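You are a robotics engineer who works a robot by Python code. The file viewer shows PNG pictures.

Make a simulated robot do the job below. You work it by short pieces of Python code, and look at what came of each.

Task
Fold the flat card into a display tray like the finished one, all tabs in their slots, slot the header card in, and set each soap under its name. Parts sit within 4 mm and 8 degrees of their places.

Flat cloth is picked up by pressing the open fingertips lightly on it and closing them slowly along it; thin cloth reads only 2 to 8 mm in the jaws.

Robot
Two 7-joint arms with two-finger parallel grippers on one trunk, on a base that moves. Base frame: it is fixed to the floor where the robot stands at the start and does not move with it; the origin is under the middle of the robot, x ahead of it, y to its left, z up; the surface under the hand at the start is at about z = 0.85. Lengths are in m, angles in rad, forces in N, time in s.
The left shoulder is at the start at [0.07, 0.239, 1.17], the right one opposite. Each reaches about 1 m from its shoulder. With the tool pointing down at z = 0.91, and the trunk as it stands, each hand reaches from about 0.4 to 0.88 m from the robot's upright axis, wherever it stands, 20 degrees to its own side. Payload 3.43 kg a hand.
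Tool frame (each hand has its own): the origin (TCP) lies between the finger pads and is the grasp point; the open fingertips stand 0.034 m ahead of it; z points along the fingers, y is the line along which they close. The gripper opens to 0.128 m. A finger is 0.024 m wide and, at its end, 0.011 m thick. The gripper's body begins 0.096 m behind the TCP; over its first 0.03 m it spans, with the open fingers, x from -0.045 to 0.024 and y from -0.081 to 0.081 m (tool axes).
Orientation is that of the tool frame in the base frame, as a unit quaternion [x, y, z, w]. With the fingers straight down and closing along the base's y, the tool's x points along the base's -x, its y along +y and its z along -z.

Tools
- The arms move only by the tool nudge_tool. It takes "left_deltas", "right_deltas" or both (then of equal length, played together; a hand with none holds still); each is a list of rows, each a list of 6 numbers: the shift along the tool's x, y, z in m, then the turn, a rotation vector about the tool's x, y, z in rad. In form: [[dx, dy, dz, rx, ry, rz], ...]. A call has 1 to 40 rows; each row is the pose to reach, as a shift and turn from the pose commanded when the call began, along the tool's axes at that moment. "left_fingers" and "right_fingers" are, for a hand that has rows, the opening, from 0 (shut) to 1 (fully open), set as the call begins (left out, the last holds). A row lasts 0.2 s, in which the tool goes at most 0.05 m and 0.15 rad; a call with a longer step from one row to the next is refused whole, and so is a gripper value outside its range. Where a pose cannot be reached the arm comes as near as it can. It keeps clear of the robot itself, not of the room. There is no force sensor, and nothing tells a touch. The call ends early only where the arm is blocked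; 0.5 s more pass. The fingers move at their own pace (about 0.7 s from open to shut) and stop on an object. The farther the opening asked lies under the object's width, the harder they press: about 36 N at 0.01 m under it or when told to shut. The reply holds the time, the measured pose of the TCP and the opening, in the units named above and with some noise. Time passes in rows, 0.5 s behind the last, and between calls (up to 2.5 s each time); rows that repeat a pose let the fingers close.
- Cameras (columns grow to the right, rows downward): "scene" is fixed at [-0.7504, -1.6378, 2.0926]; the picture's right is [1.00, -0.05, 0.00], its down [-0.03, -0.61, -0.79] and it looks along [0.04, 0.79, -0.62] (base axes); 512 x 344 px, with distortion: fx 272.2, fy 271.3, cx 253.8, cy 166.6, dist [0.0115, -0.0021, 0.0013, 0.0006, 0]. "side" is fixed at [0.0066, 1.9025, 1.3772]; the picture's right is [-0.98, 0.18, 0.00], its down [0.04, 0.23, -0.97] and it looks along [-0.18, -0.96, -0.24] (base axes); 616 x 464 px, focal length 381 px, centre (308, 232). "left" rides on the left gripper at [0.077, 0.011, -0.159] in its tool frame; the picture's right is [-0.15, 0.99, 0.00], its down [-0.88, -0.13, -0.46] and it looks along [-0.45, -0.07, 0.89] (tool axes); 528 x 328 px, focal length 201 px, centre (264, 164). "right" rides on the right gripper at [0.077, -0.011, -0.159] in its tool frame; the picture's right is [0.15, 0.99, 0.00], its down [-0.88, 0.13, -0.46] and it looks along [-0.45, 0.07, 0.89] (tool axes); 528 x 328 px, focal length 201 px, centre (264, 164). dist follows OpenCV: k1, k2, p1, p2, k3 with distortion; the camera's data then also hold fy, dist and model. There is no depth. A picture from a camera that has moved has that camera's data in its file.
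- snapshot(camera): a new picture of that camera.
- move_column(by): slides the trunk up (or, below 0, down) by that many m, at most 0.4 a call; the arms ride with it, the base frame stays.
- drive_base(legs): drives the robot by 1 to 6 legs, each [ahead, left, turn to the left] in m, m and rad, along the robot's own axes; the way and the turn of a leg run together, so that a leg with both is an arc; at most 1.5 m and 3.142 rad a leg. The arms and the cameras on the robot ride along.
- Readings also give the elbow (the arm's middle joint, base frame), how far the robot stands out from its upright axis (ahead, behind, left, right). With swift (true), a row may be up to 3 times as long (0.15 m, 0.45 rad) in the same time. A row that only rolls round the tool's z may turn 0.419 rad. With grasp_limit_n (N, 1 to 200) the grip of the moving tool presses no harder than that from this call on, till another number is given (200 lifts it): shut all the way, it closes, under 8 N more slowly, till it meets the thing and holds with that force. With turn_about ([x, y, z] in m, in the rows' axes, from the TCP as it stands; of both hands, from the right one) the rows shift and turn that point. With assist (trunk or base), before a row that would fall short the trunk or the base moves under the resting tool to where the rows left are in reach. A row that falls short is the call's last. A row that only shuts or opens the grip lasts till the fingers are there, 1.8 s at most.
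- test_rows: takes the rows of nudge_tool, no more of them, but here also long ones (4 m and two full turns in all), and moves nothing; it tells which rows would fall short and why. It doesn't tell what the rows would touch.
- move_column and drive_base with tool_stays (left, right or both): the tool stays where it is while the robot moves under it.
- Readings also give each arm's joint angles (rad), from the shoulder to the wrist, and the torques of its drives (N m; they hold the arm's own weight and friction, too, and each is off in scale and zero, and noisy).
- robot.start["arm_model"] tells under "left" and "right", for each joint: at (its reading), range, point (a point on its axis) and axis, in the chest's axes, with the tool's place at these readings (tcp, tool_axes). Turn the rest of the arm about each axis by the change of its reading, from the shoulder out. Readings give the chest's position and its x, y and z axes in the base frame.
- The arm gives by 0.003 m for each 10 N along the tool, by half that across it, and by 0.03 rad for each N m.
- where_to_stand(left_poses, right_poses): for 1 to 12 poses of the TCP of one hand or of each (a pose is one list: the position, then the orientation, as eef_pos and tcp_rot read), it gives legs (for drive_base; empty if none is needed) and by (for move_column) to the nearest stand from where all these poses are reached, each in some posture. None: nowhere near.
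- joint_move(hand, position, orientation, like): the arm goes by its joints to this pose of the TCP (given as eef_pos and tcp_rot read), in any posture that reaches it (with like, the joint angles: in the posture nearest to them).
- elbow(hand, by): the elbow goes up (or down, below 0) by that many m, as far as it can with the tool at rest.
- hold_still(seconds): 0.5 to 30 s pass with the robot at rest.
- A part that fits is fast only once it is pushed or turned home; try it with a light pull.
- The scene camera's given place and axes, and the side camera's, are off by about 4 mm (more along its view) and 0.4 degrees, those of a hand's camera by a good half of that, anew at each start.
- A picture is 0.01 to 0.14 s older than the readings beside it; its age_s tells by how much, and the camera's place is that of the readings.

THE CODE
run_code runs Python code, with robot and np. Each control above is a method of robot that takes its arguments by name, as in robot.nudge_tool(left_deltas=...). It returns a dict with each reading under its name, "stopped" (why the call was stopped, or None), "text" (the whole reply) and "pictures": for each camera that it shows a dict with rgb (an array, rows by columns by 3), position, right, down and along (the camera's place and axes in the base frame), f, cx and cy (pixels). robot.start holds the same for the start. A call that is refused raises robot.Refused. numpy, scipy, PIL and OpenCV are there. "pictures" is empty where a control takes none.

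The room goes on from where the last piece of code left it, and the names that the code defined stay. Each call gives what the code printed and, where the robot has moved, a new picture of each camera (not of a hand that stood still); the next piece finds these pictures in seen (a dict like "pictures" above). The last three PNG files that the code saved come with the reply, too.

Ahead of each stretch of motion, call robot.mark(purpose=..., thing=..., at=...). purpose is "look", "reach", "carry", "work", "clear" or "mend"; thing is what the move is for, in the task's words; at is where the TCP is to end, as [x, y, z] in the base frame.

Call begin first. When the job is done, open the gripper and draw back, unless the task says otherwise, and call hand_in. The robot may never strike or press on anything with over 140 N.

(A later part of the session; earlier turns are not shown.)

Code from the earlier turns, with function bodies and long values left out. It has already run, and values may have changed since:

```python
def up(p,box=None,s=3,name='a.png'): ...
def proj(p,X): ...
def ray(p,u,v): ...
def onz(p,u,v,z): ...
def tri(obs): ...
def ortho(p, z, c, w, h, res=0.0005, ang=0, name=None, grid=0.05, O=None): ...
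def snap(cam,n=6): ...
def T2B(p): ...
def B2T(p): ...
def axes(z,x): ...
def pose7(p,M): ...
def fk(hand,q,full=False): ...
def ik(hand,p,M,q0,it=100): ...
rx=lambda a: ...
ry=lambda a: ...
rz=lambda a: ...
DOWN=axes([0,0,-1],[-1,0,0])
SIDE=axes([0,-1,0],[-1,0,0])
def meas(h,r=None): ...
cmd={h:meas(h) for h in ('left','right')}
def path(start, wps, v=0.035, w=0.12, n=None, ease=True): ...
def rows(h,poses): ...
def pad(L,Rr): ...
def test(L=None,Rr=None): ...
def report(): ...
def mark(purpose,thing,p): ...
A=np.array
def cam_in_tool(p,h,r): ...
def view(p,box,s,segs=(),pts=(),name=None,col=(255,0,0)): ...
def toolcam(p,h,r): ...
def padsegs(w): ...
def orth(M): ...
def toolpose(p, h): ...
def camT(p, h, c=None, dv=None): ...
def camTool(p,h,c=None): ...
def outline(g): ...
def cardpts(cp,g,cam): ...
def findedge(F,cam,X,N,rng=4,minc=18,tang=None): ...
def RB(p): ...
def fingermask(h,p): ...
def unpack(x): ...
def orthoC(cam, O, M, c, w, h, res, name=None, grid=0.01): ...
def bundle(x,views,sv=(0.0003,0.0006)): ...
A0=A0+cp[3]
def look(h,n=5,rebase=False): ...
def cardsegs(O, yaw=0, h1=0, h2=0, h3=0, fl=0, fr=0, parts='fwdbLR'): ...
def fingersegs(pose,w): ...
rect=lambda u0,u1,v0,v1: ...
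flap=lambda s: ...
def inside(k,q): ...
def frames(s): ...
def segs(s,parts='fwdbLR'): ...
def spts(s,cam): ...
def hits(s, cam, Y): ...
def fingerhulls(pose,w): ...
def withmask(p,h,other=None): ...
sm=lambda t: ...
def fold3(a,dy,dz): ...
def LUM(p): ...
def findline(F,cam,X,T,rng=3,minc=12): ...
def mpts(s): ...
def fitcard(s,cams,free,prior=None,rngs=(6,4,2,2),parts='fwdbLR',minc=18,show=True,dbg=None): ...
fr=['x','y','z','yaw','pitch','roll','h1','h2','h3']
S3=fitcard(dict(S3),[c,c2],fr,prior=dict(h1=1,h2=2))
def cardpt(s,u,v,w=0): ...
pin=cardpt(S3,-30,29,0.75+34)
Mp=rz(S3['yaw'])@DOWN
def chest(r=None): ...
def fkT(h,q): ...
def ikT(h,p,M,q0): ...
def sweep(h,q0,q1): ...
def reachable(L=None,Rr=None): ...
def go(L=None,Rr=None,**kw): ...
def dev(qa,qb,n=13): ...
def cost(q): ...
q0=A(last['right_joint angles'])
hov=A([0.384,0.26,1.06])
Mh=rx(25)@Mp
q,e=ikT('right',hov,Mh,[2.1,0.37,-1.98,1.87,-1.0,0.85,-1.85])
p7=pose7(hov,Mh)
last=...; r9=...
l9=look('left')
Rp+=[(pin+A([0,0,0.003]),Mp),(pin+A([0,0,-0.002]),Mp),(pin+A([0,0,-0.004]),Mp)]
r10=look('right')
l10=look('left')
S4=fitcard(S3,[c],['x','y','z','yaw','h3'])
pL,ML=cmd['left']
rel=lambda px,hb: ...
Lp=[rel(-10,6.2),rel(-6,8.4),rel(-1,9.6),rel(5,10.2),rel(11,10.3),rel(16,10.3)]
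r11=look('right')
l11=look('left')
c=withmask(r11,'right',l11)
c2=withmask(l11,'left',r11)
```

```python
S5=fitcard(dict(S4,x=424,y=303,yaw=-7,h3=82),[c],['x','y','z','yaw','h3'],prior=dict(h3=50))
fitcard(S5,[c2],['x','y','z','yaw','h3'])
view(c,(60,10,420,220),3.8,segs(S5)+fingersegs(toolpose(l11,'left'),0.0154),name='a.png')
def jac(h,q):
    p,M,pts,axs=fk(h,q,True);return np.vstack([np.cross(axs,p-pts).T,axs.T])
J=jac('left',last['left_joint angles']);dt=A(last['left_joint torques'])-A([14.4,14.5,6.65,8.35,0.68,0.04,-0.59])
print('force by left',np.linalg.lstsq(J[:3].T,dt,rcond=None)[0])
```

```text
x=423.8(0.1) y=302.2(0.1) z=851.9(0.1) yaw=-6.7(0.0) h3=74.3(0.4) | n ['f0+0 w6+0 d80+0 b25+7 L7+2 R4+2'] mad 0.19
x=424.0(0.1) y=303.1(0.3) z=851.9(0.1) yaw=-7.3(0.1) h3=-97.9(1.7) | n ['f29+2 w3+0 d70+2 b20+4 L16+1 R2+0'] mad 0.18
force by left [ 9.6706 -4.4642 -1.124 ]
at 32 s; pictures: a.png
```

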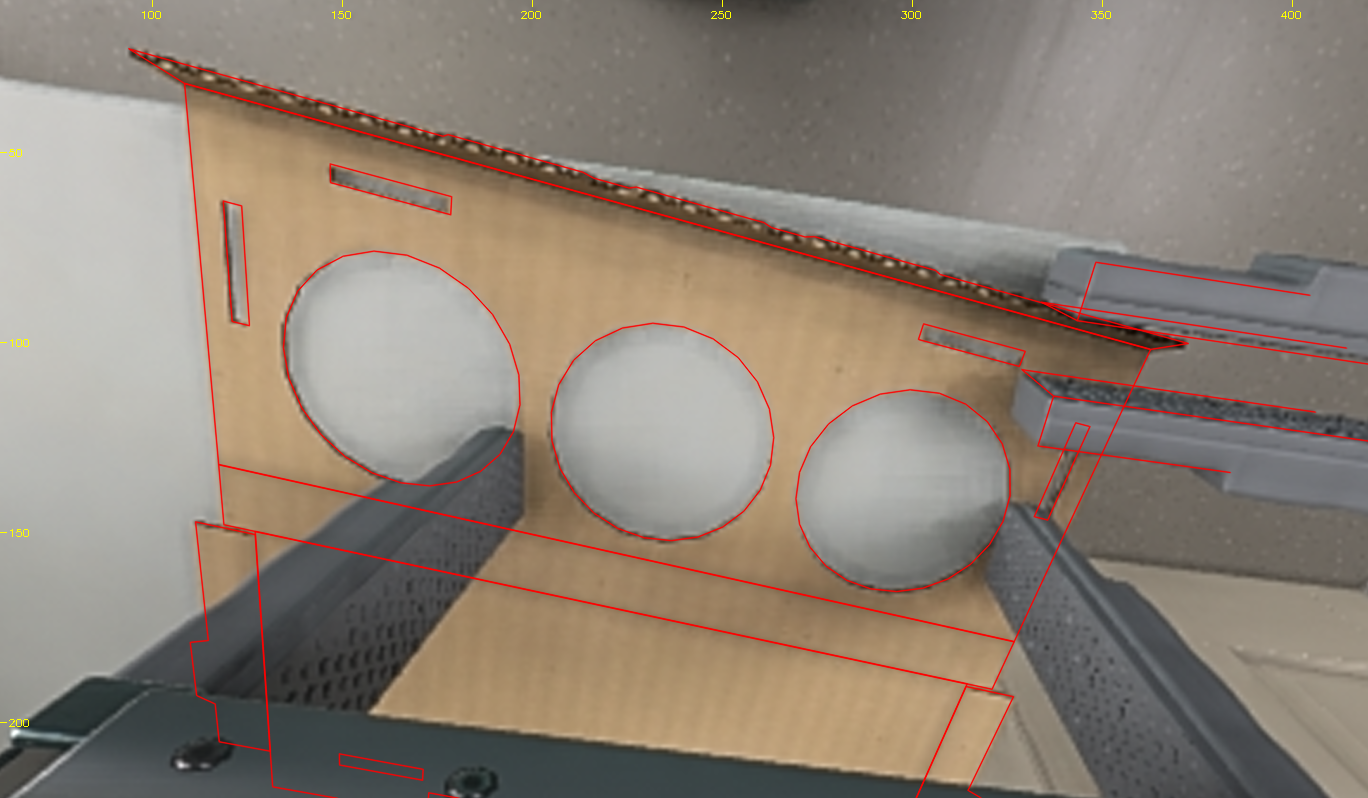

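```python
mark('work','flat card: hold the deck down',pin)
go(None,[(pin+A([0,0,-0.008]),rx(-0.4)@Mp),(pin+A([0,0,-0.011]),rx(-0.7)@Mp)])
pL,ML=cmd['left']
rel=lambda px,hb:(pL+A([px+5,0,hb-10.3])*1e-3,ML)
Lp=[rel(-1.5,11.2),rel(2.5,11.6),rel(6.5,11.0),rel(10,10.3),rel(13.5,10.2)]
mark('work','flat card: crease the back wall',Lp[-1][0])
go(Lp)
r12=look('right');l12=look('left')
c=withmask(r12,'right',l12);c2=withmask(l12,'left',r12)
for a0 in (110,130,142): S6=fitcard(dict(S5,h3=a0),[c],['x','y','z','yaw','h3'],prior=dict(h3=50))
view(c,(60,10,420,220),3.8,name='a.png');view(c2,(200,90,310,190),10,name='b.png');
```

```text
["right joints allow a turn about the tool's z of: [2.269, -1.396]"]
left p [0.3324 0.427  0.873 ] err mm [-1.4  0.9 -3.2] rot err deg [ 0.35  0.13 -0.34] w 0.0153
    q [0.271, 0.934, -0.571, 1.785, 2.524, -1.059, 1.517] tq [17.79, 12.6, 7.02, 7.03, 0.47, 0.85, -0.75] elbow [0.0297 0.805  0.9187]
right p [0.3857 0.338  0.8853] err mm [ 1.7  0.2 10.8] rot err deg [ 0.77 -0.34  0.  ] w 0.1277
    q [1.944, -0.101, -2.178, 1.627, -1.159, 0.949, -1.651] tq [13.46, 0.65, 0.32, -0.14, 0.18, -0.36, -0.14] elbow [0.3237 0.058  1.3108]
["left joints allow a turn about the tool's z of: [5.061, -1.745]"]
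left p [0.3512 0.4256 0.8749] err mm [-1.2 -0.6 -1.2] rot err deg [ 0.21  0.22 -0.7 ] w 0.0155
    q [0.323, 0.904, -0.585, 1.731, 2.515, -1.089, 1.534] tq [17.02, 13.73, 7.57, 6.1, 0.26, 1.16, -0.75] elbow [0.0433 0.7985 0.9137]
right p [0.386  0.338  0.8853] err mm [ 2.   0.2 10.8] rot err deg [ 0.74 -0.22  0.  ] w 0.1277
    q [1.944, -0.103, -2.176, 1.625, -1.157, 0.951, -1.651] tq [13.93, 1.73, -0.3, 0.66, 0.18, -0.57, -0.11] elbow [0.3227 0.0582 1.3078]
right true [0.3857 0.3379 0.8872] err [ 1.65  0.11 12.67] [ 0.73 -0.34 -0.16]
left true [0.3501 0.4262 0.8757] err [-2.25  0.06 -0.41] [ 0.28  0.24 -0.6 ]
x=423.5(0.0) y=302.2(0.1) z=852.1(0.2) yaw=-6.9(0.0) h3=175.9(5.1) | n ['f0+0 w6+0 d119+0 b43+0 L7+2 R4+2'] mad 0.14
x=423.8(0.1) y=302.2(0.1) z=852.0(0.1) yaw=-6.9(0.0) h3=132.9(0.4) | n ['f0+0 w6+0 d117+0 b46+30 L7+2 R4+2'] mad 0.2
x=423.8(0.1) y=302.2(0.1) z=852.0(0.1) yaw=-6.9(0.0) h3=132.9(0.4) | n ['f0+0 w6+0 d117+0 b46+30 L7+2 R4+2'] mad 0.2
at 34 s; pictures: scene, left, side, a.png, b.png
```

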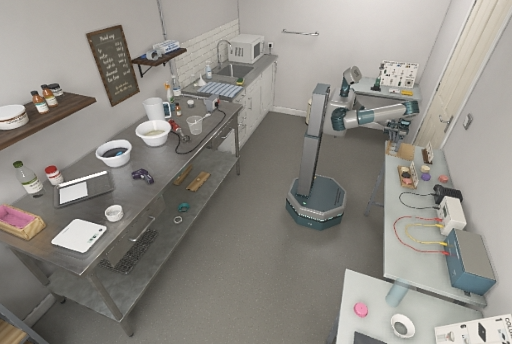

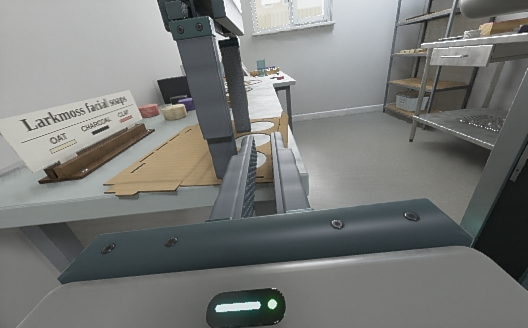

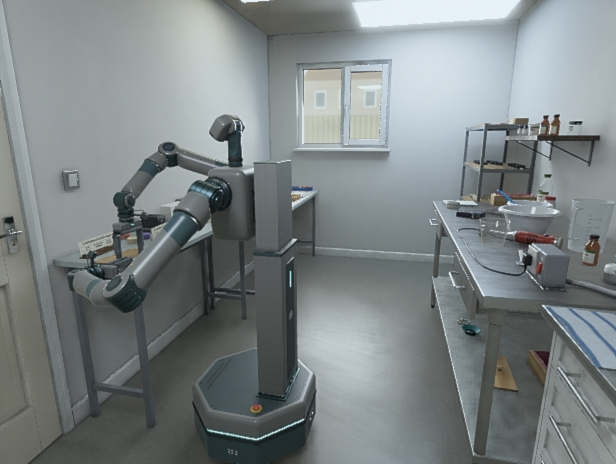

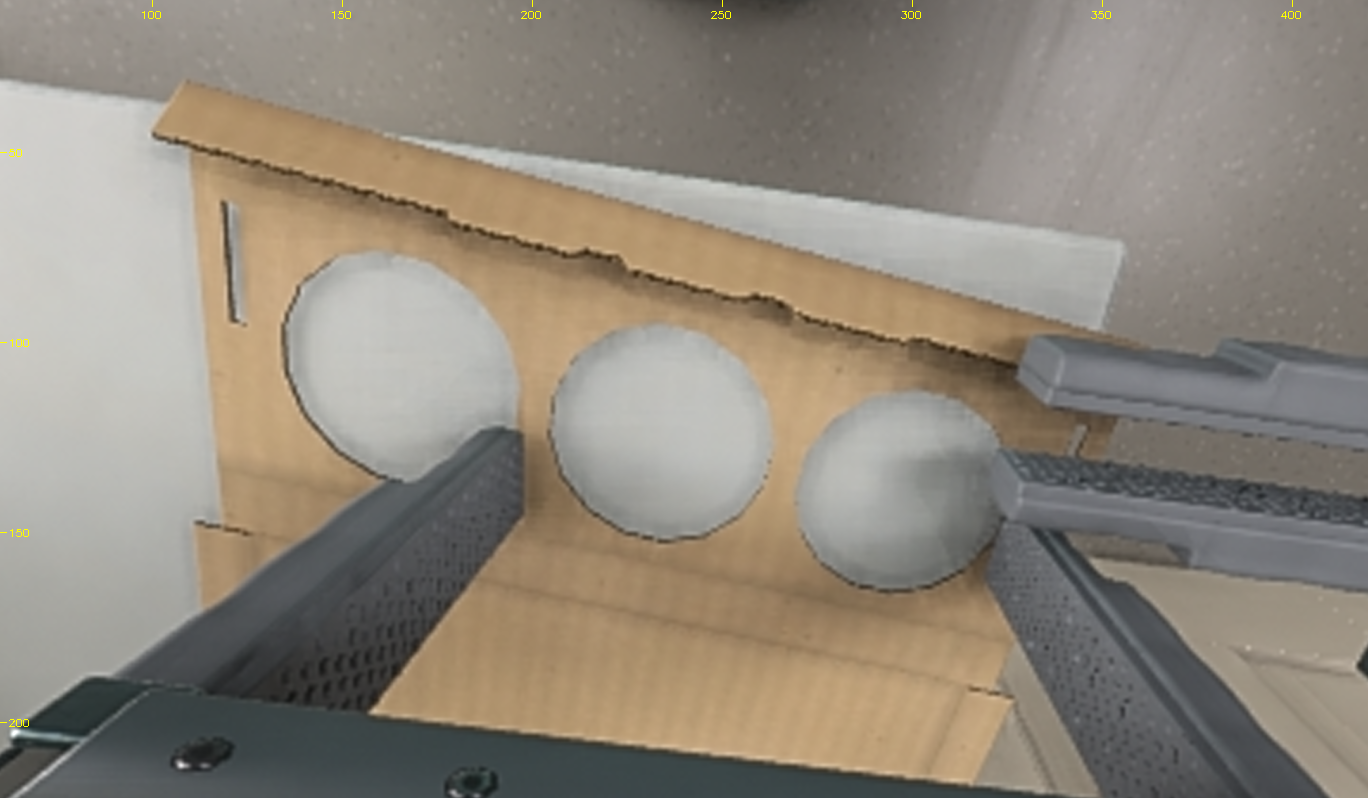

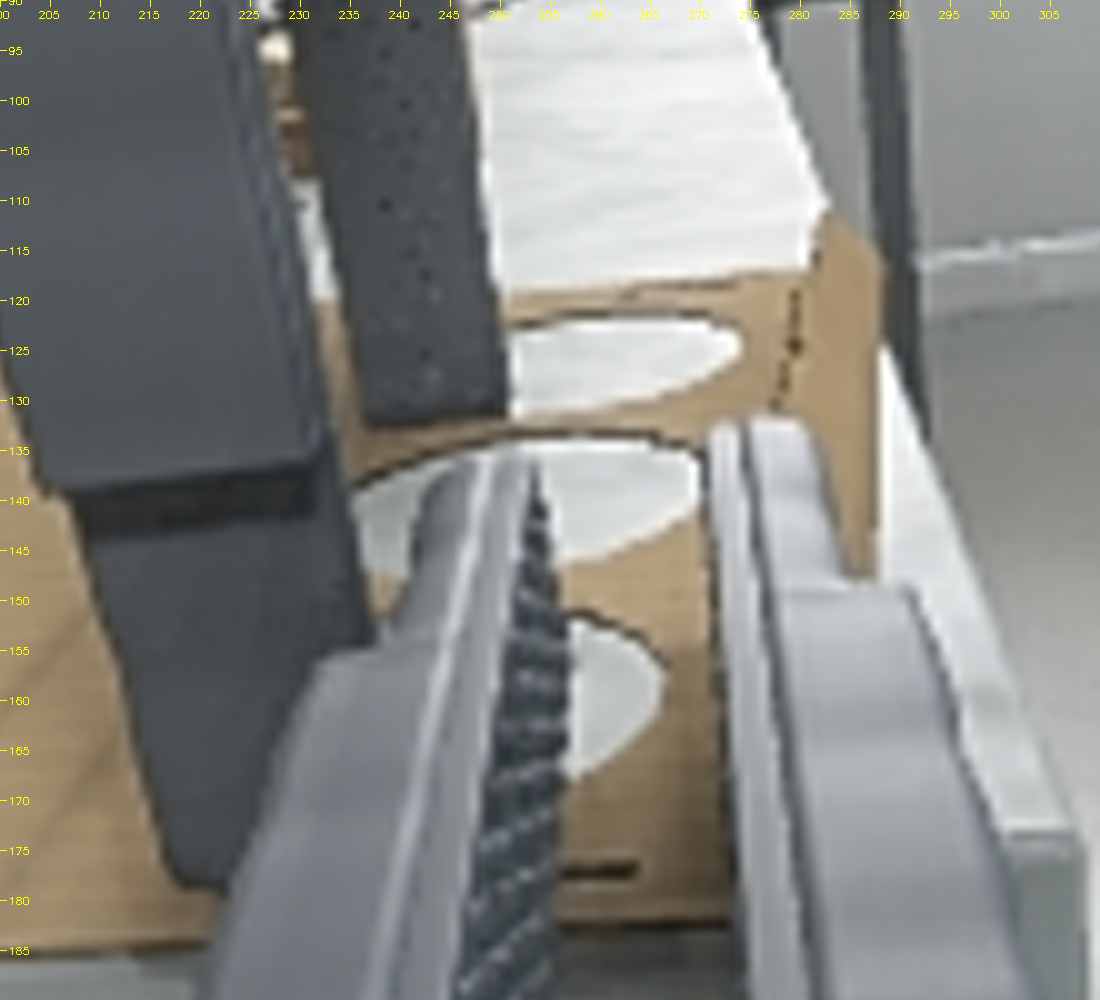

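```python
go([rel(14,7.9)],quiet=True)
r13=snap('right');l13=look('left');c=withmask(r13,'right',l13)
S6=fitcard(dict(S6,h3=139),[c],['x','y','z','yaw','h3'],prior=dict(h3=50))
Lp=[rel(9,10.3),rel(3,11.5),rel(-3,11.3),rel(-8.5,10)]
go(Lp)
r14=snap('right');l14=look('left');c=withmask(r14,'right',l14);c2=withmask(l14,'left',r14)
for a0 in (60,72,85): S7=fitcard(dict(S6,h3=a0),[c],['x','y','z','yaw','h3'],prior=dict(h3=50))
view(c,(60,10,420,220),3.8,name='a.png');view(c2,(200,90,310,190),10,name='b.png');
```

```text
["left joints allow a turn about the tool's z of: [5.061, -1.745]"]
left true [0.3528 0.4268 0.8747] err [-0.05  0.67  0.85] [ 0.13  0.12 -0.24]
x=423.8(0.1) y=302.1(0.1) z=852.0(0.1) yaw=-6.8(0.0) h3=135.6(0.5) | n ['f0+0 w6+0 d120+0 b48+30 L7+2 R4+2'] mad 0.22
["left joints allow a turn about the tool's z of: [5.061, -1.745]"]
left p [0.3304 0.4268 0.8751] err mm [ 0.1  0.7 -0.8] rot err deg [0.19 0.04 0.07] w 0.0146
    q [0.258, 0.937, -0.56, 1.798, 2.525, -1.049, 1.518] tq [14.38, 14.15, 5.23, 8.54, 0.15, 0.22, -0.57] elbow [0.0251 0.8072 0.9178]
right p [0.386  0.338  0.8853] err mm [ 2.   0.2 10.8] rot err deg [ 0.74 -0.22  0.  ] w 0.1277
    q [1.944, -0.101, -2.176, 1.627, -1.157, 0.949, -1.651] tq [14.12, 0.4, 0.19, 0.51, 0.1, -0.53, -0.12] elbow [0.3207 0.06   1.3076]
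left true [0.331  0.4272 0.8747] err [ 0.63  1.04 -1.2 ] [0.25 0.07 0.01]
x=423.9(0.1) y=302.1(0.1) z=851.9(0.1) yaw=-6.8(0.0) h3=51.8(0.5) | n ['f0+0 w6+0 d83+0 b35+0 L7+2 R4+2'] mad 0.17
x=423.9(0.1) y=302.1(0.1) z=851.9(0.1) yaw=-6.8(0.0) h3=51.8(0.5) | n ['f0+0 w6+0 d83+0 b35+0 L7+2 R4+2'] mad 0.17
x=423.9(0.1) y=302.1(0.1) z=851.9(0.1) yaw=-6.9(0.0) h3=85.9(0.4) | n ['f0+0 w6+0 d83+0 b0+28 L7+2 R4+2'] mad 0.12
at 36 s; pictures: scene, left, side, a.png, b.png
```

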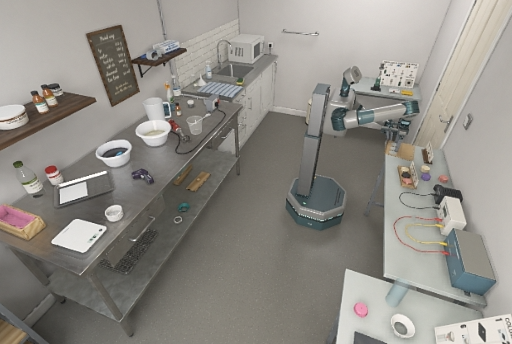

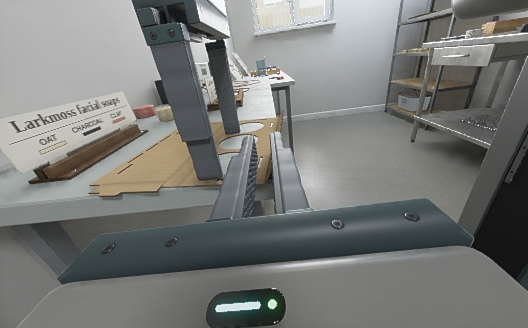

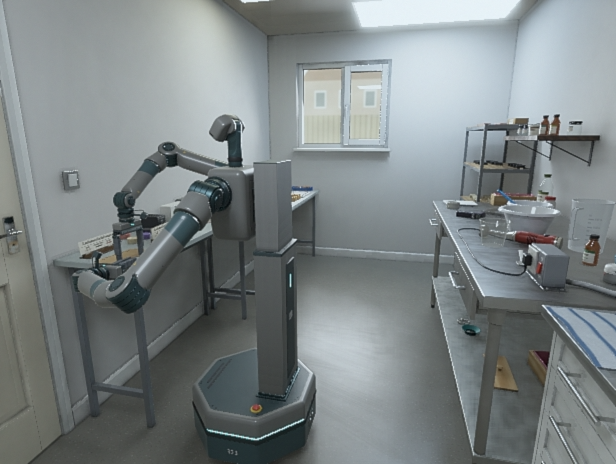

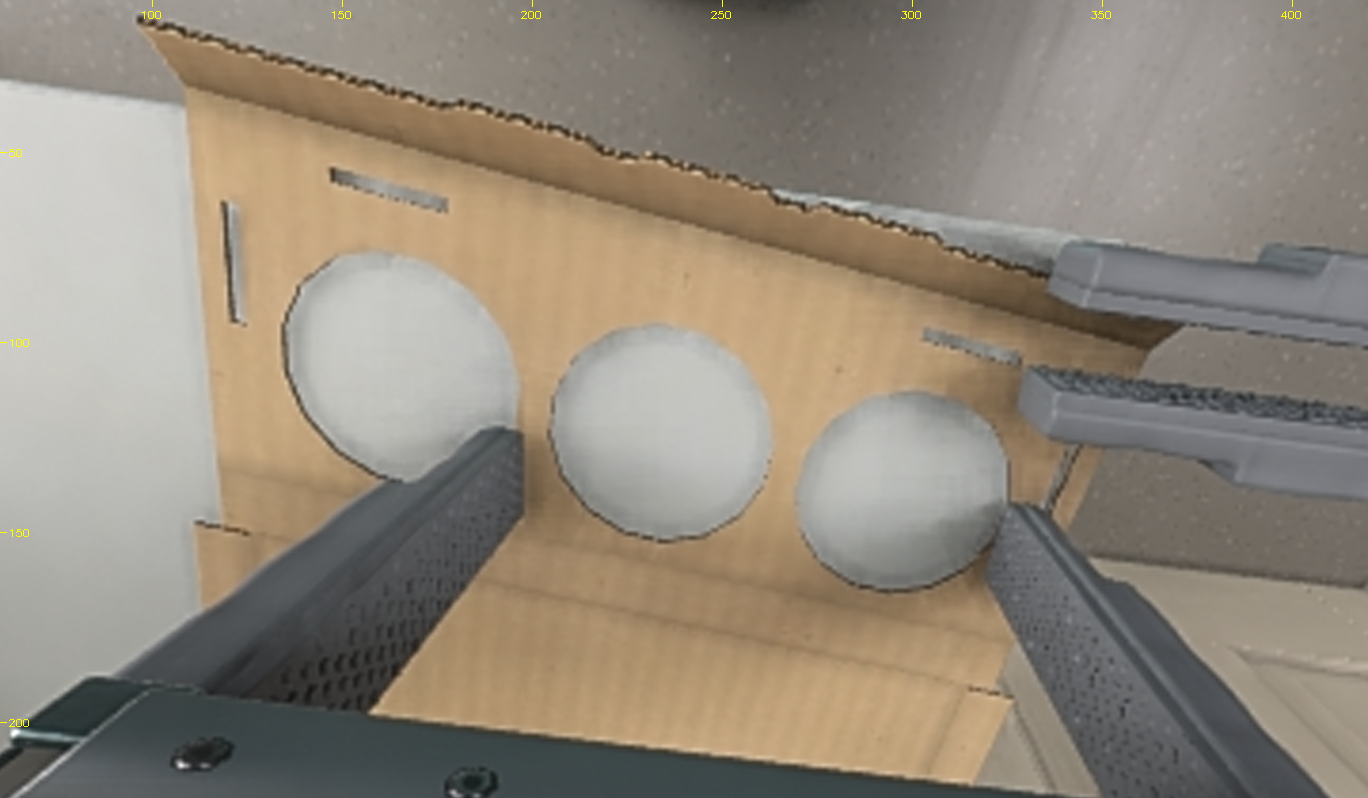

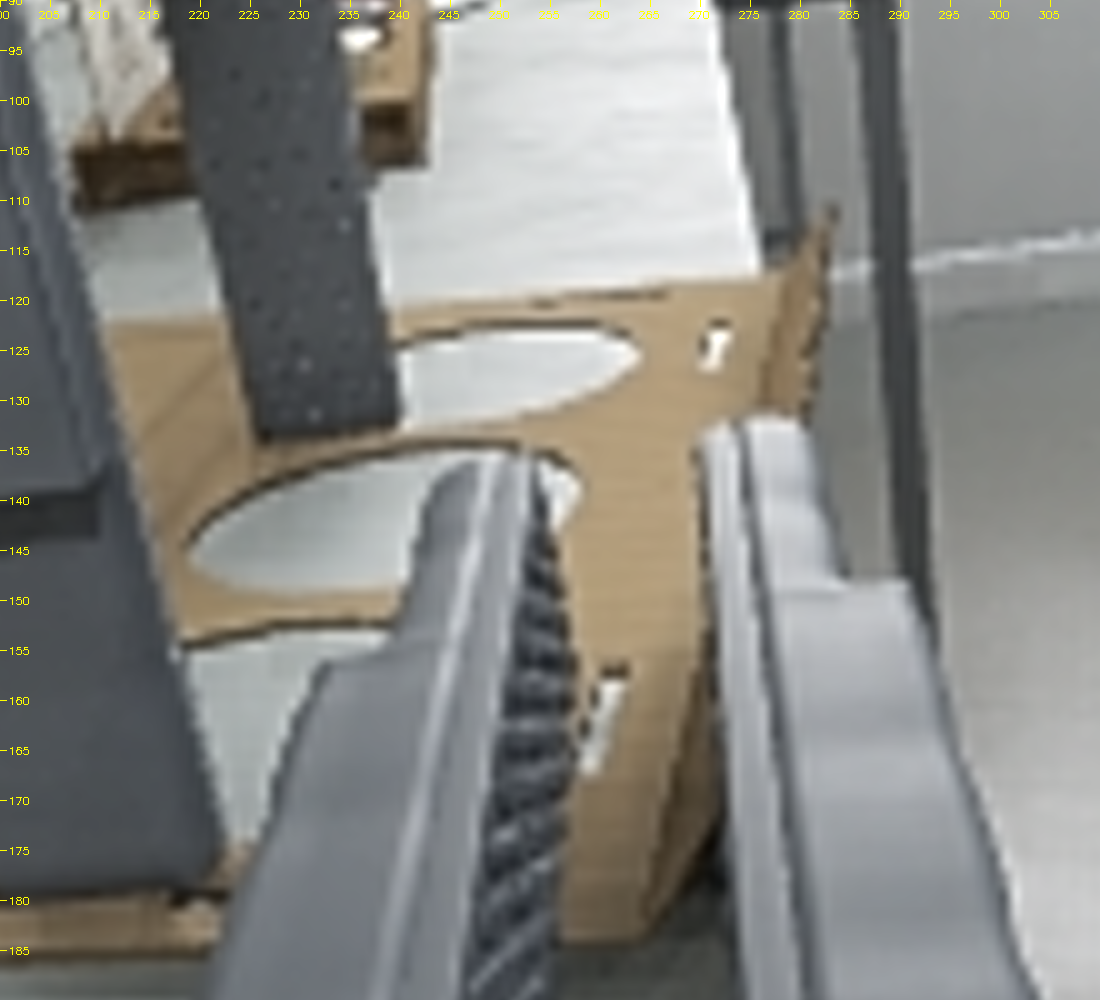

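```python
PSI=-25;OC=A([0.327,0.331,0.85075])
def CP(u,v,z,O=None,psi=None):
    O=OC if O is None else O;psi=PSI if psi is None else psi
    return O+rz(psi)@A([u,v,z])*1e-3
def tip2tcp(tip,M): return (tip-M[:,2]*0.034,M)
SIDER=rx(90)@DOWN
Zc=rz(PSI)
Ls=[tip2tcp(CP(-117,83,15),Zc@ry(52)@SIDE),tip2tcp(CP(-60,120,0),Zc@ry(20)@SIDE),tip2tcp(CP(-50,100,40),Zc@ry(45)@SIDE),tip2tcp(CP(0,100,70),Zc@ry(95)@SIDE),
    tip2tcp(CP(0,110,-15),Zc@ry(95)@SIDE),tip2tcp(CP(10,105,28),Zc@ry(135)@SIDE),tip2tcp(CP(15,105,18),Zc@ry(180)@SIDE)]
Rs=[(pin+A([0,0,0.05]),Mp),tip2tcp(CP(0,-130,50),Zc@rx(45)@DOWN),tip2tcp(CP(14,-111,0),Zc@SIDER),tip2tcp(CP(14,-108,6),Zc@rx(30)@DOWN),tip2tcp(CP(96,0,1),Zc@DOWN),
    tip2tcp(CP(60,-120,40),Zc@rx(45)@DOWN),tip2tcp(CP(20,-105,20),Zc@SIDER),tip2tcp(CP(44,-120,70),Zc@rx(45)@rz(-45)@DOWN),tip2tcp(CP(44,0,5),Zc@rz(-90)@DOWN)]
test(Ls,None);test(None,Rs);test(None,Rs[:-2]+[tip2tcp(CP(44,-120,70),Zc@rx(45)@rz(45)@DOWN),tip2tcp(CP(44,0,5),Zc@rz(90)@DOWN)])
for h,X in (('left',Ls),('right',Rs)):
    q=A(last[h+'_joint angles']);prev=cmd[h]
    for w_ in X:
        for p,M in path(prev,[w_]): q,e=ikT(h,p,M,q)
        prev=w_;pts=fkT(h,q)[2];print(h,np.round(q,2),round(e,4),'elbow',np.round(pts[3],2),'wrist',np.round(pts[5],2))
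```

```text
every row is in reach
right hand would fall short: row 2, 3, 8 (row 2: joint 4 at its end (1 is at the shoulder); short by 0.023 m and 0.105 rad; another posture of the arm reaches the last pose; with assist the robot looks for a place from which the rows are in reach)
right hand would fall short: row 2, 3 (row 2: joint 4 at its end (1 is at the shoulder); short by 0.023 m and 0.105 rad; another posture of the arm reaches the last pose; with assist the robot looks for a place from which the rows are in reach)
left [ 0.31  0.86 -0.48  1.59  2.46 -1.67  0.87] 0.0 elbow [0.04 0.79 0.9 ] wrist [0.37 0.7  0.87]
left [ 0.45  0.69 -0.4   1.31  2.33 -1.87  0.34] 0.0 elbow [0.1  0.73 0.88] wrist [0.44 0.71 0.85]
left [ 0.49  0.75 -0.49  1.43  2.43 -1.74  0.83] 0.0 elbow [0.11 0.75 0.9 ] wrist [0.44 0.69 0.89]
left [ 0.7   0.76 -0.73  1.34  2.54 -1.68  1.66] 0.0 elbow [0.16 0.75 0.94] wrist [0.48 0.67 0.92]
left [ 0.67  0.68 -0.77  1.11  2.46 -1.78  1.48] 0.0001 elbow [0.16 0.72 0.91] wrist [0.49 0.68 0.84]
left [ 0.77  0.75 -0.91  1.2   2.58 -1.69  2.21] 0.0 elbow [0.17 0.74 0.95] wrist [0.49 0.67 0.88]
left [ 0.85  0.76 -1.1   1.16  2.68 -1.66  2.89] 0.0 elbow [0.19 0.75 0.96] wrist [0.5  0.66 0.87]
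right [ 2.   -0.07 -2.12  1.62 -1.09  1.02 -1.7 ] 0.0 elbow [0.31 0.05 1.33] wrist [0.38 0.34 1.17]
right [ 1.75  0.72 -2.13  2.48 -2.65  0.74 -0.39] 0.0622 elbow [ 0.25 -0.27  1.22] wrist [0.22 0.04 1.08]
right [ 0.28  0.86 -1.06  2.2  -2.83 -0.04 -1.23] 0.0001 elbow [ 0.02 -0.31  0.89] wrist [ 0.18 -0.02  0.85]
right [ 1.11  0.6  -1.32  2.41 -2.13  1.39 -1.  ] 0.0 elbow [ 0.25 -0.22  1.01] wrist [0.24 0.1  1.09]
right [ 1.36  0.14 -1.43  1.62 -1.77  1.69 -1.27] 0.0001 elbow [ 0.34 -0.04  1.09] wrist [0.41 0.29 1.12]
right [ 1.    0.82 -1.2   2.41 -2.14  1.06 -1.19] 0.0001 elbow [ 0.19 -0.3   1.01] wrist [0.25 0.02 1.08]
right [ 0.32  0.87 -1.05  2.23 -2.7   0.01 -1.32] 0.0001 elbow [ 0.03 -0.31  0.89] wrist [ 0.19 -0.02  0.87]
right [ 0.77  0.66 -0.81  2.47 -2.08  1.4  -0.49] 0.0 elbow [ 0.18 -0.25  0.94] wrist [0.24 0.03 1.11]
right [ 1.14  0.05 -1.17  1.73 -1.97  1.98  0.36] 0.0002 elbow [0.31 0.   1.  ] wrist [0.37 0.31 1.13]
at 36 s; pictures: scene, side
```

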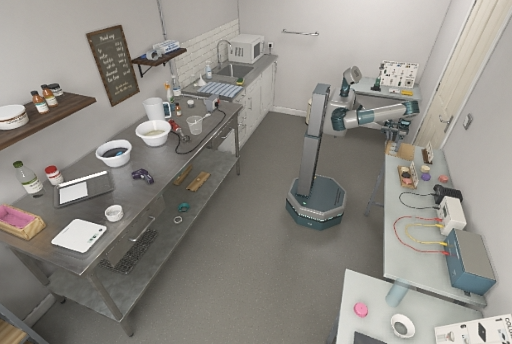

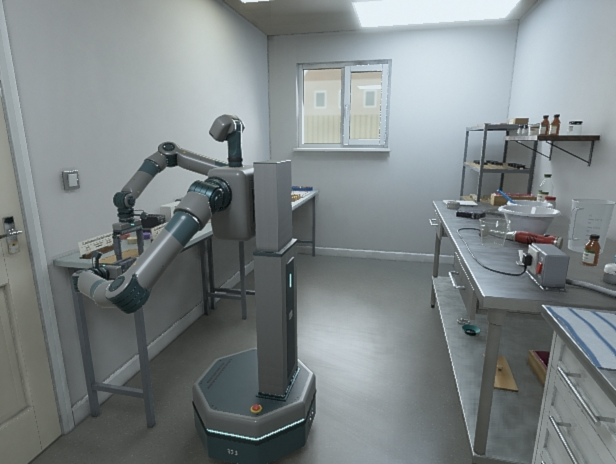

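```python
rob=last['robot x, y, heading'];RB0=B2T([rob[0],rob[1],0]);RH0=np.degrees(rob[2]-A0);print(RB0,RH0)
def emu(X,pos,hd,dz=0):
    Rr_=rz(RH0-hd);return [(RB0+Rr_@(p-A([pos[0],pos[1],dz])),Rr_@M) for p,M in X]
def tst(L=None,Rr=None):
    kw={}
    if L: kw['left_deltas']=rows('left',L)
    if Rr: kw['right_deltas']=rows('right',Rr)
    t=robot.test_rows(**kw)['text'];return 'ok' if t.startswith('every') else t[:150]
Rs2=[Rs[0],tip2tcp(CP(0,-130,50),Zc@rx(45)@DOWN),tip2tcp(CP(14,-111,0),Zc@rx(85)@DOWN),tip2tcp(CP(14,-108,6),Zc@rx(30)@DOWN),tip2tcp(CP(96,0,1),Zc@DOWN),
    tip2tcp(CP(60,-120,40),Zc@rx(45)@DOWN),tip2tcp(CP(20,-105,20),Zc@SIDER),tip2tcp(CP(44,-120,70),Zc@rx(45)@rz(45)@DOWN),tip2tcp(CP(44,0,5),Zc@rz(90)@DOWN)]
for pos,hd in (((-0.22,0.30),0),((-0.20,0.36),-8),((-0.22,0.42),-12),((-0.20,0.48),-18),((-0.20,0.57),-25),((-0.26,0.36),-8)):
    print(pos,hd,'L',tst(emu(Ls,pos,hd)),'| R',tst(None,emu(Rs2,pos,hd)))
    for h,X in (('left',Ls),('right',Rs2)):
        q=A(last[h+'_joint angles']);prev=cmd[h];Q=[]
        for w_ in emu(X,pos,hd):
            for p,M in path(prev,[w_]): q,e=ikT(h,p,M,q)
            prev=w_;Q.append(q)
        print('   ',h,np.round(Q[-1] if h=='left' else Q[2],2),np.round(Q[1] if h=='left' else Q[6],2))
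```

```text
[-0.1456  0.2334  0.    ] -0.958730599046776
(-0.22, 0.3) 0 L ok | R ok
    left [ 0.97  0.48 -1.09  0.8   2.6  -1.75  2.9 ] [ 0.66  0.51 -0.52  1.07  2.25 -1.86  0.32]
    right [ 0.58  1.02 -1.23  2.07 -2.83 -0.16 -1.01] [ 0.61  1.01 -1.27  2.05 -2.6  -0.26 -1.23]
(-0.2, 0.36) -8 L ok | R ok
    left [ 0.86  0.69 -1.09  1.17  2.68 -1.48  2.93] [ 0.46  0.63 -0.43  1.36  2.3  -1.66  0.38]
    right [ 1.1   1.   -1.87  2.   -2.37 -0.41 -1.37] [ 0.21  0.77 -0.59  1.97 -0.96  0.58 -2.97]
(-0.22, 0.42) -12 L ok | R right hand would fall short: row 9 (row 9: joint 7 at its end (1 is at the shoulder); short by 0.027 m and 0.192 rad; another posture of the arm reach
    left [ 0.86  0.68 -1.08  1.17  2.68 -1.4   2.94] [ 0.46  0.61 -0.44  1.38  2.28 -1.57  0.39]
    right [ 0.32  0.79 -0.63  1.84 -0.93  0.72 -2.97] [ 0.27  0.7  -0.5   1.81 -0.94  0.8  -2.97]
(-0.2, 0.48) -18 L ok | R right hand would fall short: row 9 (row 9: joint 7 at its end (1 is at the shoulder); short by 0.065 m and 0.489 rad; another posture of the arm reach
    left [ 0.78  0.77 -1.07  1.36  2.71 -1.21  2.94] [ 0.33  0.65 -0.39  1.56  2.27 -1.4   0.42]
    right [ 0.35  0.72 -0.55  1.73 -0.95  0.94 -2.97] [ 0.32  0.64 -0.45  1.71 -0.95  1.   -2.97]
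(-0.2, 0.57) -25 L ok | R right hand would fall short: row 8, 9 (row 8: joint 7 at its end (1 is at the shoulder); short by 0.024 m and 0.367 rad; another posture of the arm re
    left [ 0.75  0.78 -1.05  1.43  2.72 -1.04  2.94] [ 0.29  0.64 -0.39  1.63  2.23 -1.23  0.45]
    right [ 0.47  0.55 -0.4   1.45 -1.04  1.3  -2.97] [ 0.46  0.49 -0.34  1.43 -1.02  1.34 -2.97]
(-0.26, 0.36) -8 L ok | R right hand would fall short: row 9 (row 9: joint 7 at its end (1 is at the shoulder); short by 0.021 m and 0.157 rad; another posture of the arm reach
    left [ 0.95  0.53 -1.04  0.8   2.61 -1.68  2.91] [ 0.63  0.55 -0.48  1.09  2.27 -1.77  0.32]
    right [ 1.49  0.78 -2.38  1.84 -1.98 -0.71 -1.55] [ 0.35  0.69 -0.63  1.81 -0.94  0.64 -2.97]
at 36 s; pictures: scene, side
```

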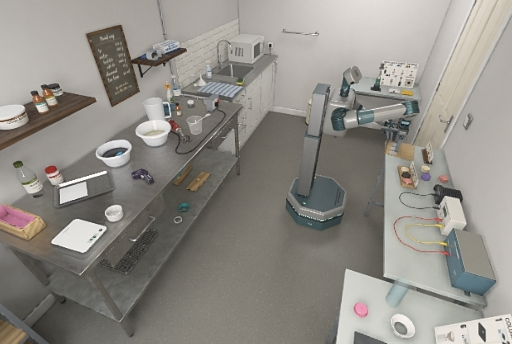

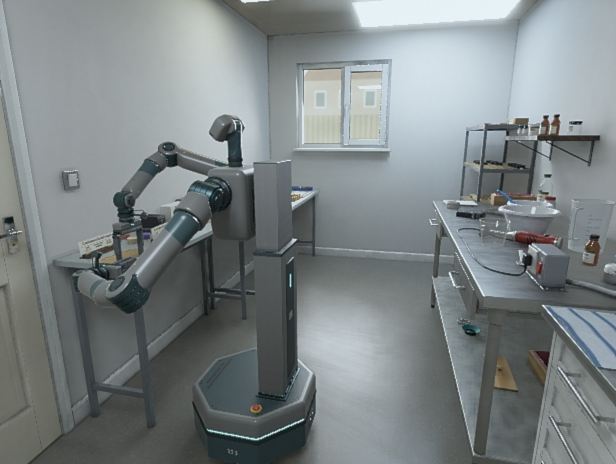

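```python
def relpose(p,h,s):
    t,M=toolpose(p,h);Rf,O=frames(s)['f'];return Rf.T@(t-O),Rf.T@M
def showrel(p,h,s):
    t,M=relpose(p,h,s);print(h,'tip in card',np.round((t+M[:,2]*0.034)*1e3,1),'z-axis',np.round(M[:,2],3),'x-axis',np.round(M[:,0],3));return t,M
def relmove(h,p,s,targets):
    # targets: hand poses in the card frame -> commands, using the hand's pose as seen against the card
    t,M=relpose(p,h,s);Rf=frames(s)['f'][0];pc,Mc_=cmd[h];dR=Mc_@(Rf@M).T
    return [(pc+Rf@(A(a)-t),dR@Rf@b) for a,b in targets]
S7=fitcard(dict(S6,h3=52),[c],['x','y','z','yaw','h3'])
SL=fitcard(S7,[c2],['x','y','z','yaw'],parts='fwdLR')
t,M=showrel(l14,'left',SL);showrel(r14,'right',S7)
tg=lambda u,v,z,M:tip2tcp(A([u,v,z])*1e-3,M)
Lp=relmove('left',l14,SL,[tg(-107.5,84,20,ry(88)@SIDE),tg(-107,84,18,ry(85)@SIDE)])
print([ (p-cmd['left'][0])*1e3 for p,M in Lp])
mark('reach','flat card: back wall',Lp[-1][0])
go(Lp,quiet=True)
pR=cmd['right']
Rp=[(pin+A([0,0,-0.004]),Mp),(pin+A([0,0,0.004]),Mp)]+path((pin+A([0,0,0.004]),Mp),[(pin+A([0,-0.02,0.04]),rx(4)@Mp),(pin+A([0,-0.12,0.07]),rx(20)@Mp)])
go([cmd['left']],lf=0,quiet=True)
mark('clear','flat card',Rp[-1][0])
go(None,Rp)
r15=look('right');l15=look('left');c=withmask(r15,'right',l15);c2=withmask(l15,'left',r15)
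S8=fitcard(dict(S7,h3=85),[c],fr,prior=dict(h1=1,h2=1))
view(c,(150,0,528,220),3.6,segs(S8),name='a.png');
```

```text
x=423.9(0.1) y=302.1(0.1) z=851.9(0.1) yaw=-6.8(0.0) h3=51.8(0.5) | n ['f0+0 w6+0 d83+0 b35+0 L7+2 R4+2'] mad 0.17
x=423.8(0.4) y=302.5(0.4) z=851.2(0.2) yaw=-7.9(0.1) | n ['f26+2 w3+0 d47+1 L17+1 R2+0'] mad 0.14
left tip in card [-104.5   77.    23.3] z-axis [ 0.138 -0.99  -0.004] x-axis [ 0.018 -0.002  1.   ]
right tip in card [-42.1  31.    1.2] z-axis [ 0.007  0.001 -1.   ] x-axis [-0.996 -0.094 -0.007]
[array([ 2.6788,  7.068 , -3.4314]), array([ 3.1721,  6.9991, -5.4319])]
["left joints allow a turn about the tool's z of: [4.887, -1.92]"]
["left joints allow a turn about the tool's z of: [4.887, -1.92]"]
["right joints allow a turn about the tool's z of: [5.411, -1.222]"]
left p [0.3325 0.4344 0.8694] err mm [-1.   1.3 -1.1] rot err deg [ 0.01 -0.02  0.05] w 0.0
    q [0.335, 0.883, -0.578, 1.681, 2.506, -1.257, 1.419] tq [17.29, 12.91, 6.3, 7.89, 0.57, 0.1, -0.56] elbow [0.0507 0.789  0.9084]
right p [0.3823 0.2189 0.9561] err mm [-1.7  1.1  0.6] rot err deg [-0.06  0.08  0.  ] w 0.1278
    q [2.023, 0.405, -2.131, 1.983, -1.21, 0.745, -1.792] tq [25.7, 0.76, 8.34, -3.24, 0.1, -0.68, -0.17] elbow [ 0.2915 -0.1555  1.3302]
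right true [0.3827 0.22   0.9572] err [-1.3   2.25  1.7 ] [-0.14  0.26 -0.07]
left true [0.334  0.4348 0.8681] err [ 0.52  1.66 -2.42] [-0.04 -0.12  0.04]
x=416.0(0.1) y=300.1(0.1) z=875.1(0.5) yaw=-9.1(0.1) pitch=-14.3(0.3) roll=0.0(0.2) h1=0.2(0.9) h2=0.4(0.8) h3=136.1(0.8) | n ['f13+0 w5+0 d102+0 b11+2 L1+0 R15+0'] mad 0.09
at 40 s; pictures: scene, right, left, side, a.png
```

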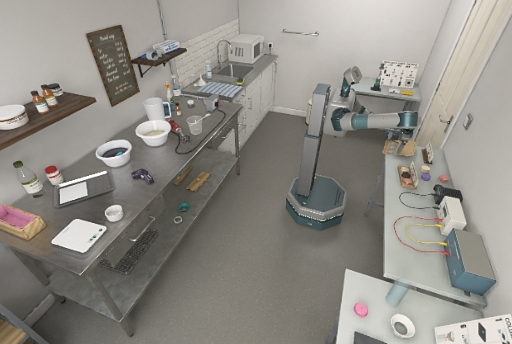

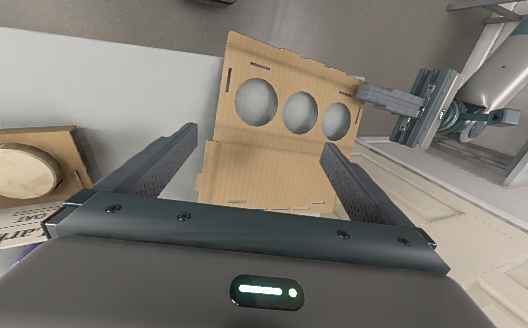

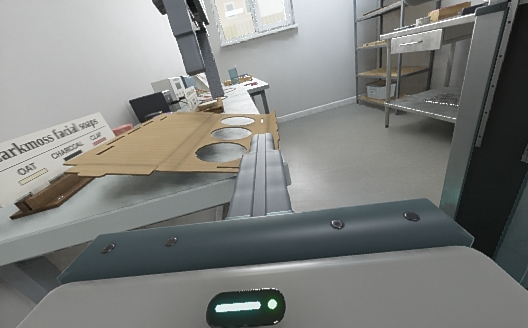

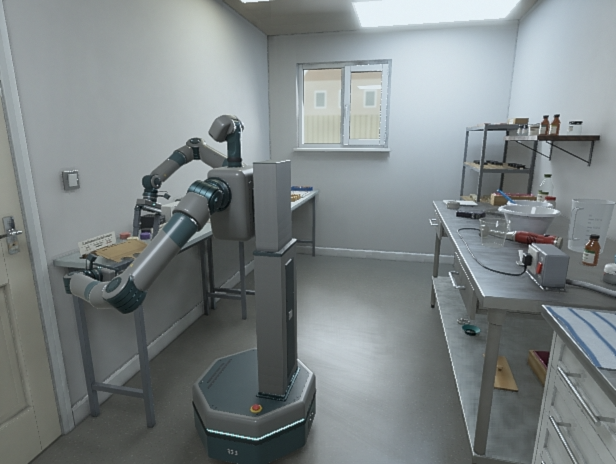

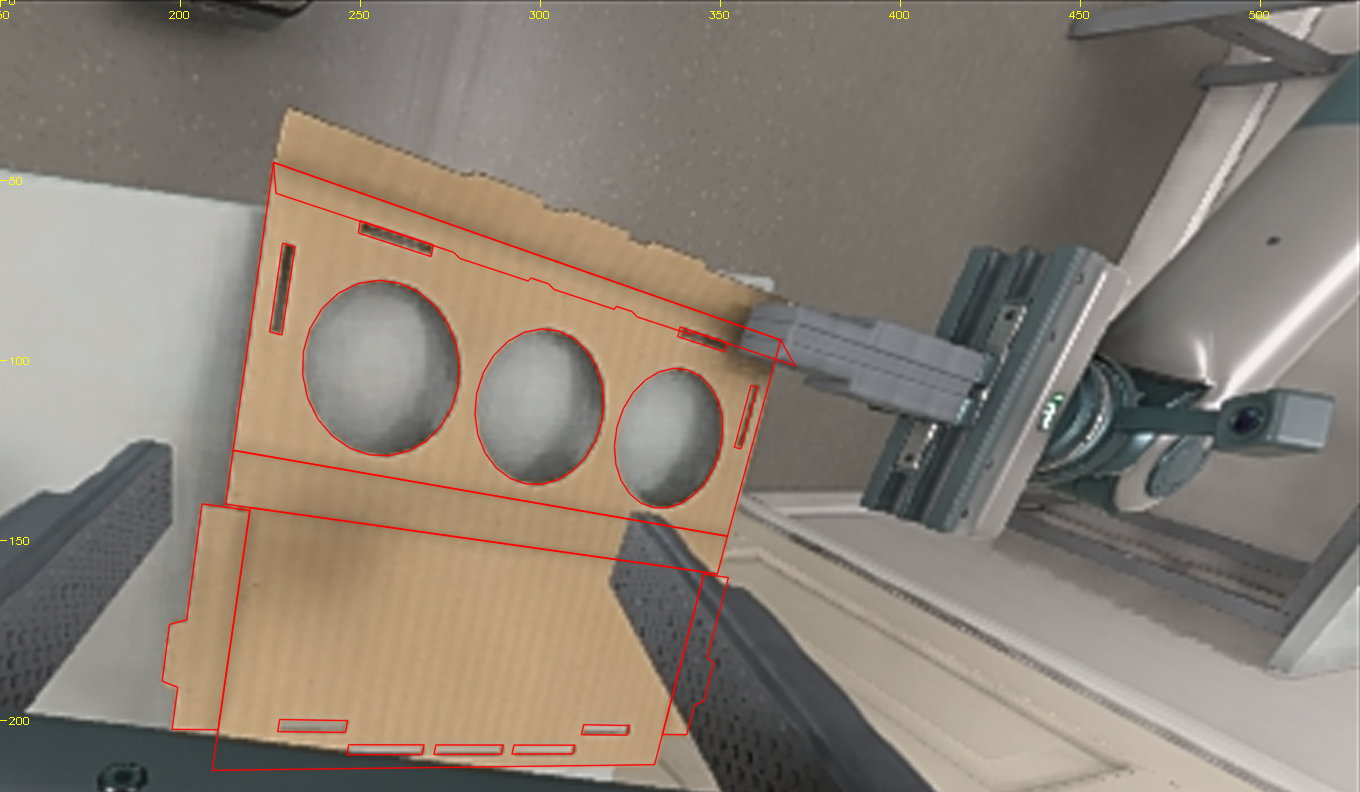

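```python
r15=look('right');l15=look('left');c=withmask(r15,'right',l15);c2=withmask(l15,'left',r15)
S8=fitcard(dict(S8,h3=25),[c],fr,prior=dict(h1=1,h2=1))
S8L=fitcard(S8,[c2],['x','y','z','yaw','pitch','h3'])
F=frames(S8);print('H3 left end',F['b'][1]+F['b'][0]@A([0,0.1,0]),'edge',F['b'][1]+F['b'][0]@A([-0.0157,0.1,0]))
t,M=toolpose(l15,'left');print([np.round(t+M@A([-0.012,s,0.034]),4) for s in(-0.011,0,0.011)])
view(c,(300,50,420,130),11,segs(S8),name='a.png');view(c2,(190,90,310,200),10,name='b.png');
```

```text
right true [0.3827 0.22   0.9572] err [-1.31  2.22  1.69] [-0.14  0.26 -0.07]
left true [0.334  0.4348 0.8681] err [ 0.52  1.66 -2.42] [-0.04 -0.12  0.04]
x=415.9(0.1) y=300.0(0.1) z=875.2(0.4) yaw=-9.1(0.1) pitch=-14.2(0.3) roll=0.0(0.2) h1=0.2(0.8) h2=0.3(0.7) h3=38.0(2.0) | n ['f12+0 w5+0 d102+0 b38+0 L1+0 R15+0'] mad 0.08
x=416.4(0.2) y=301.0(0.3) z=876.8(0.1) yaw=-9.3(0.1) pitch=-14.3(0.1) h3=41.4(1.4) | n ['f38+2 w4+0 d91+3 b32+0 L12+6 R10+0'] mad 0.12
H3 left end [0.3307 0.415  0.8501] edge [0.3165 0.4172 0.8566]
[array([0.3413, 0.3994, 0.8573]), array([0.3304, 0.4009, 0.8563]), array([0.3196, 0.4024, 0.8553])]
at 40 s; pictures: a.png, b.png
```

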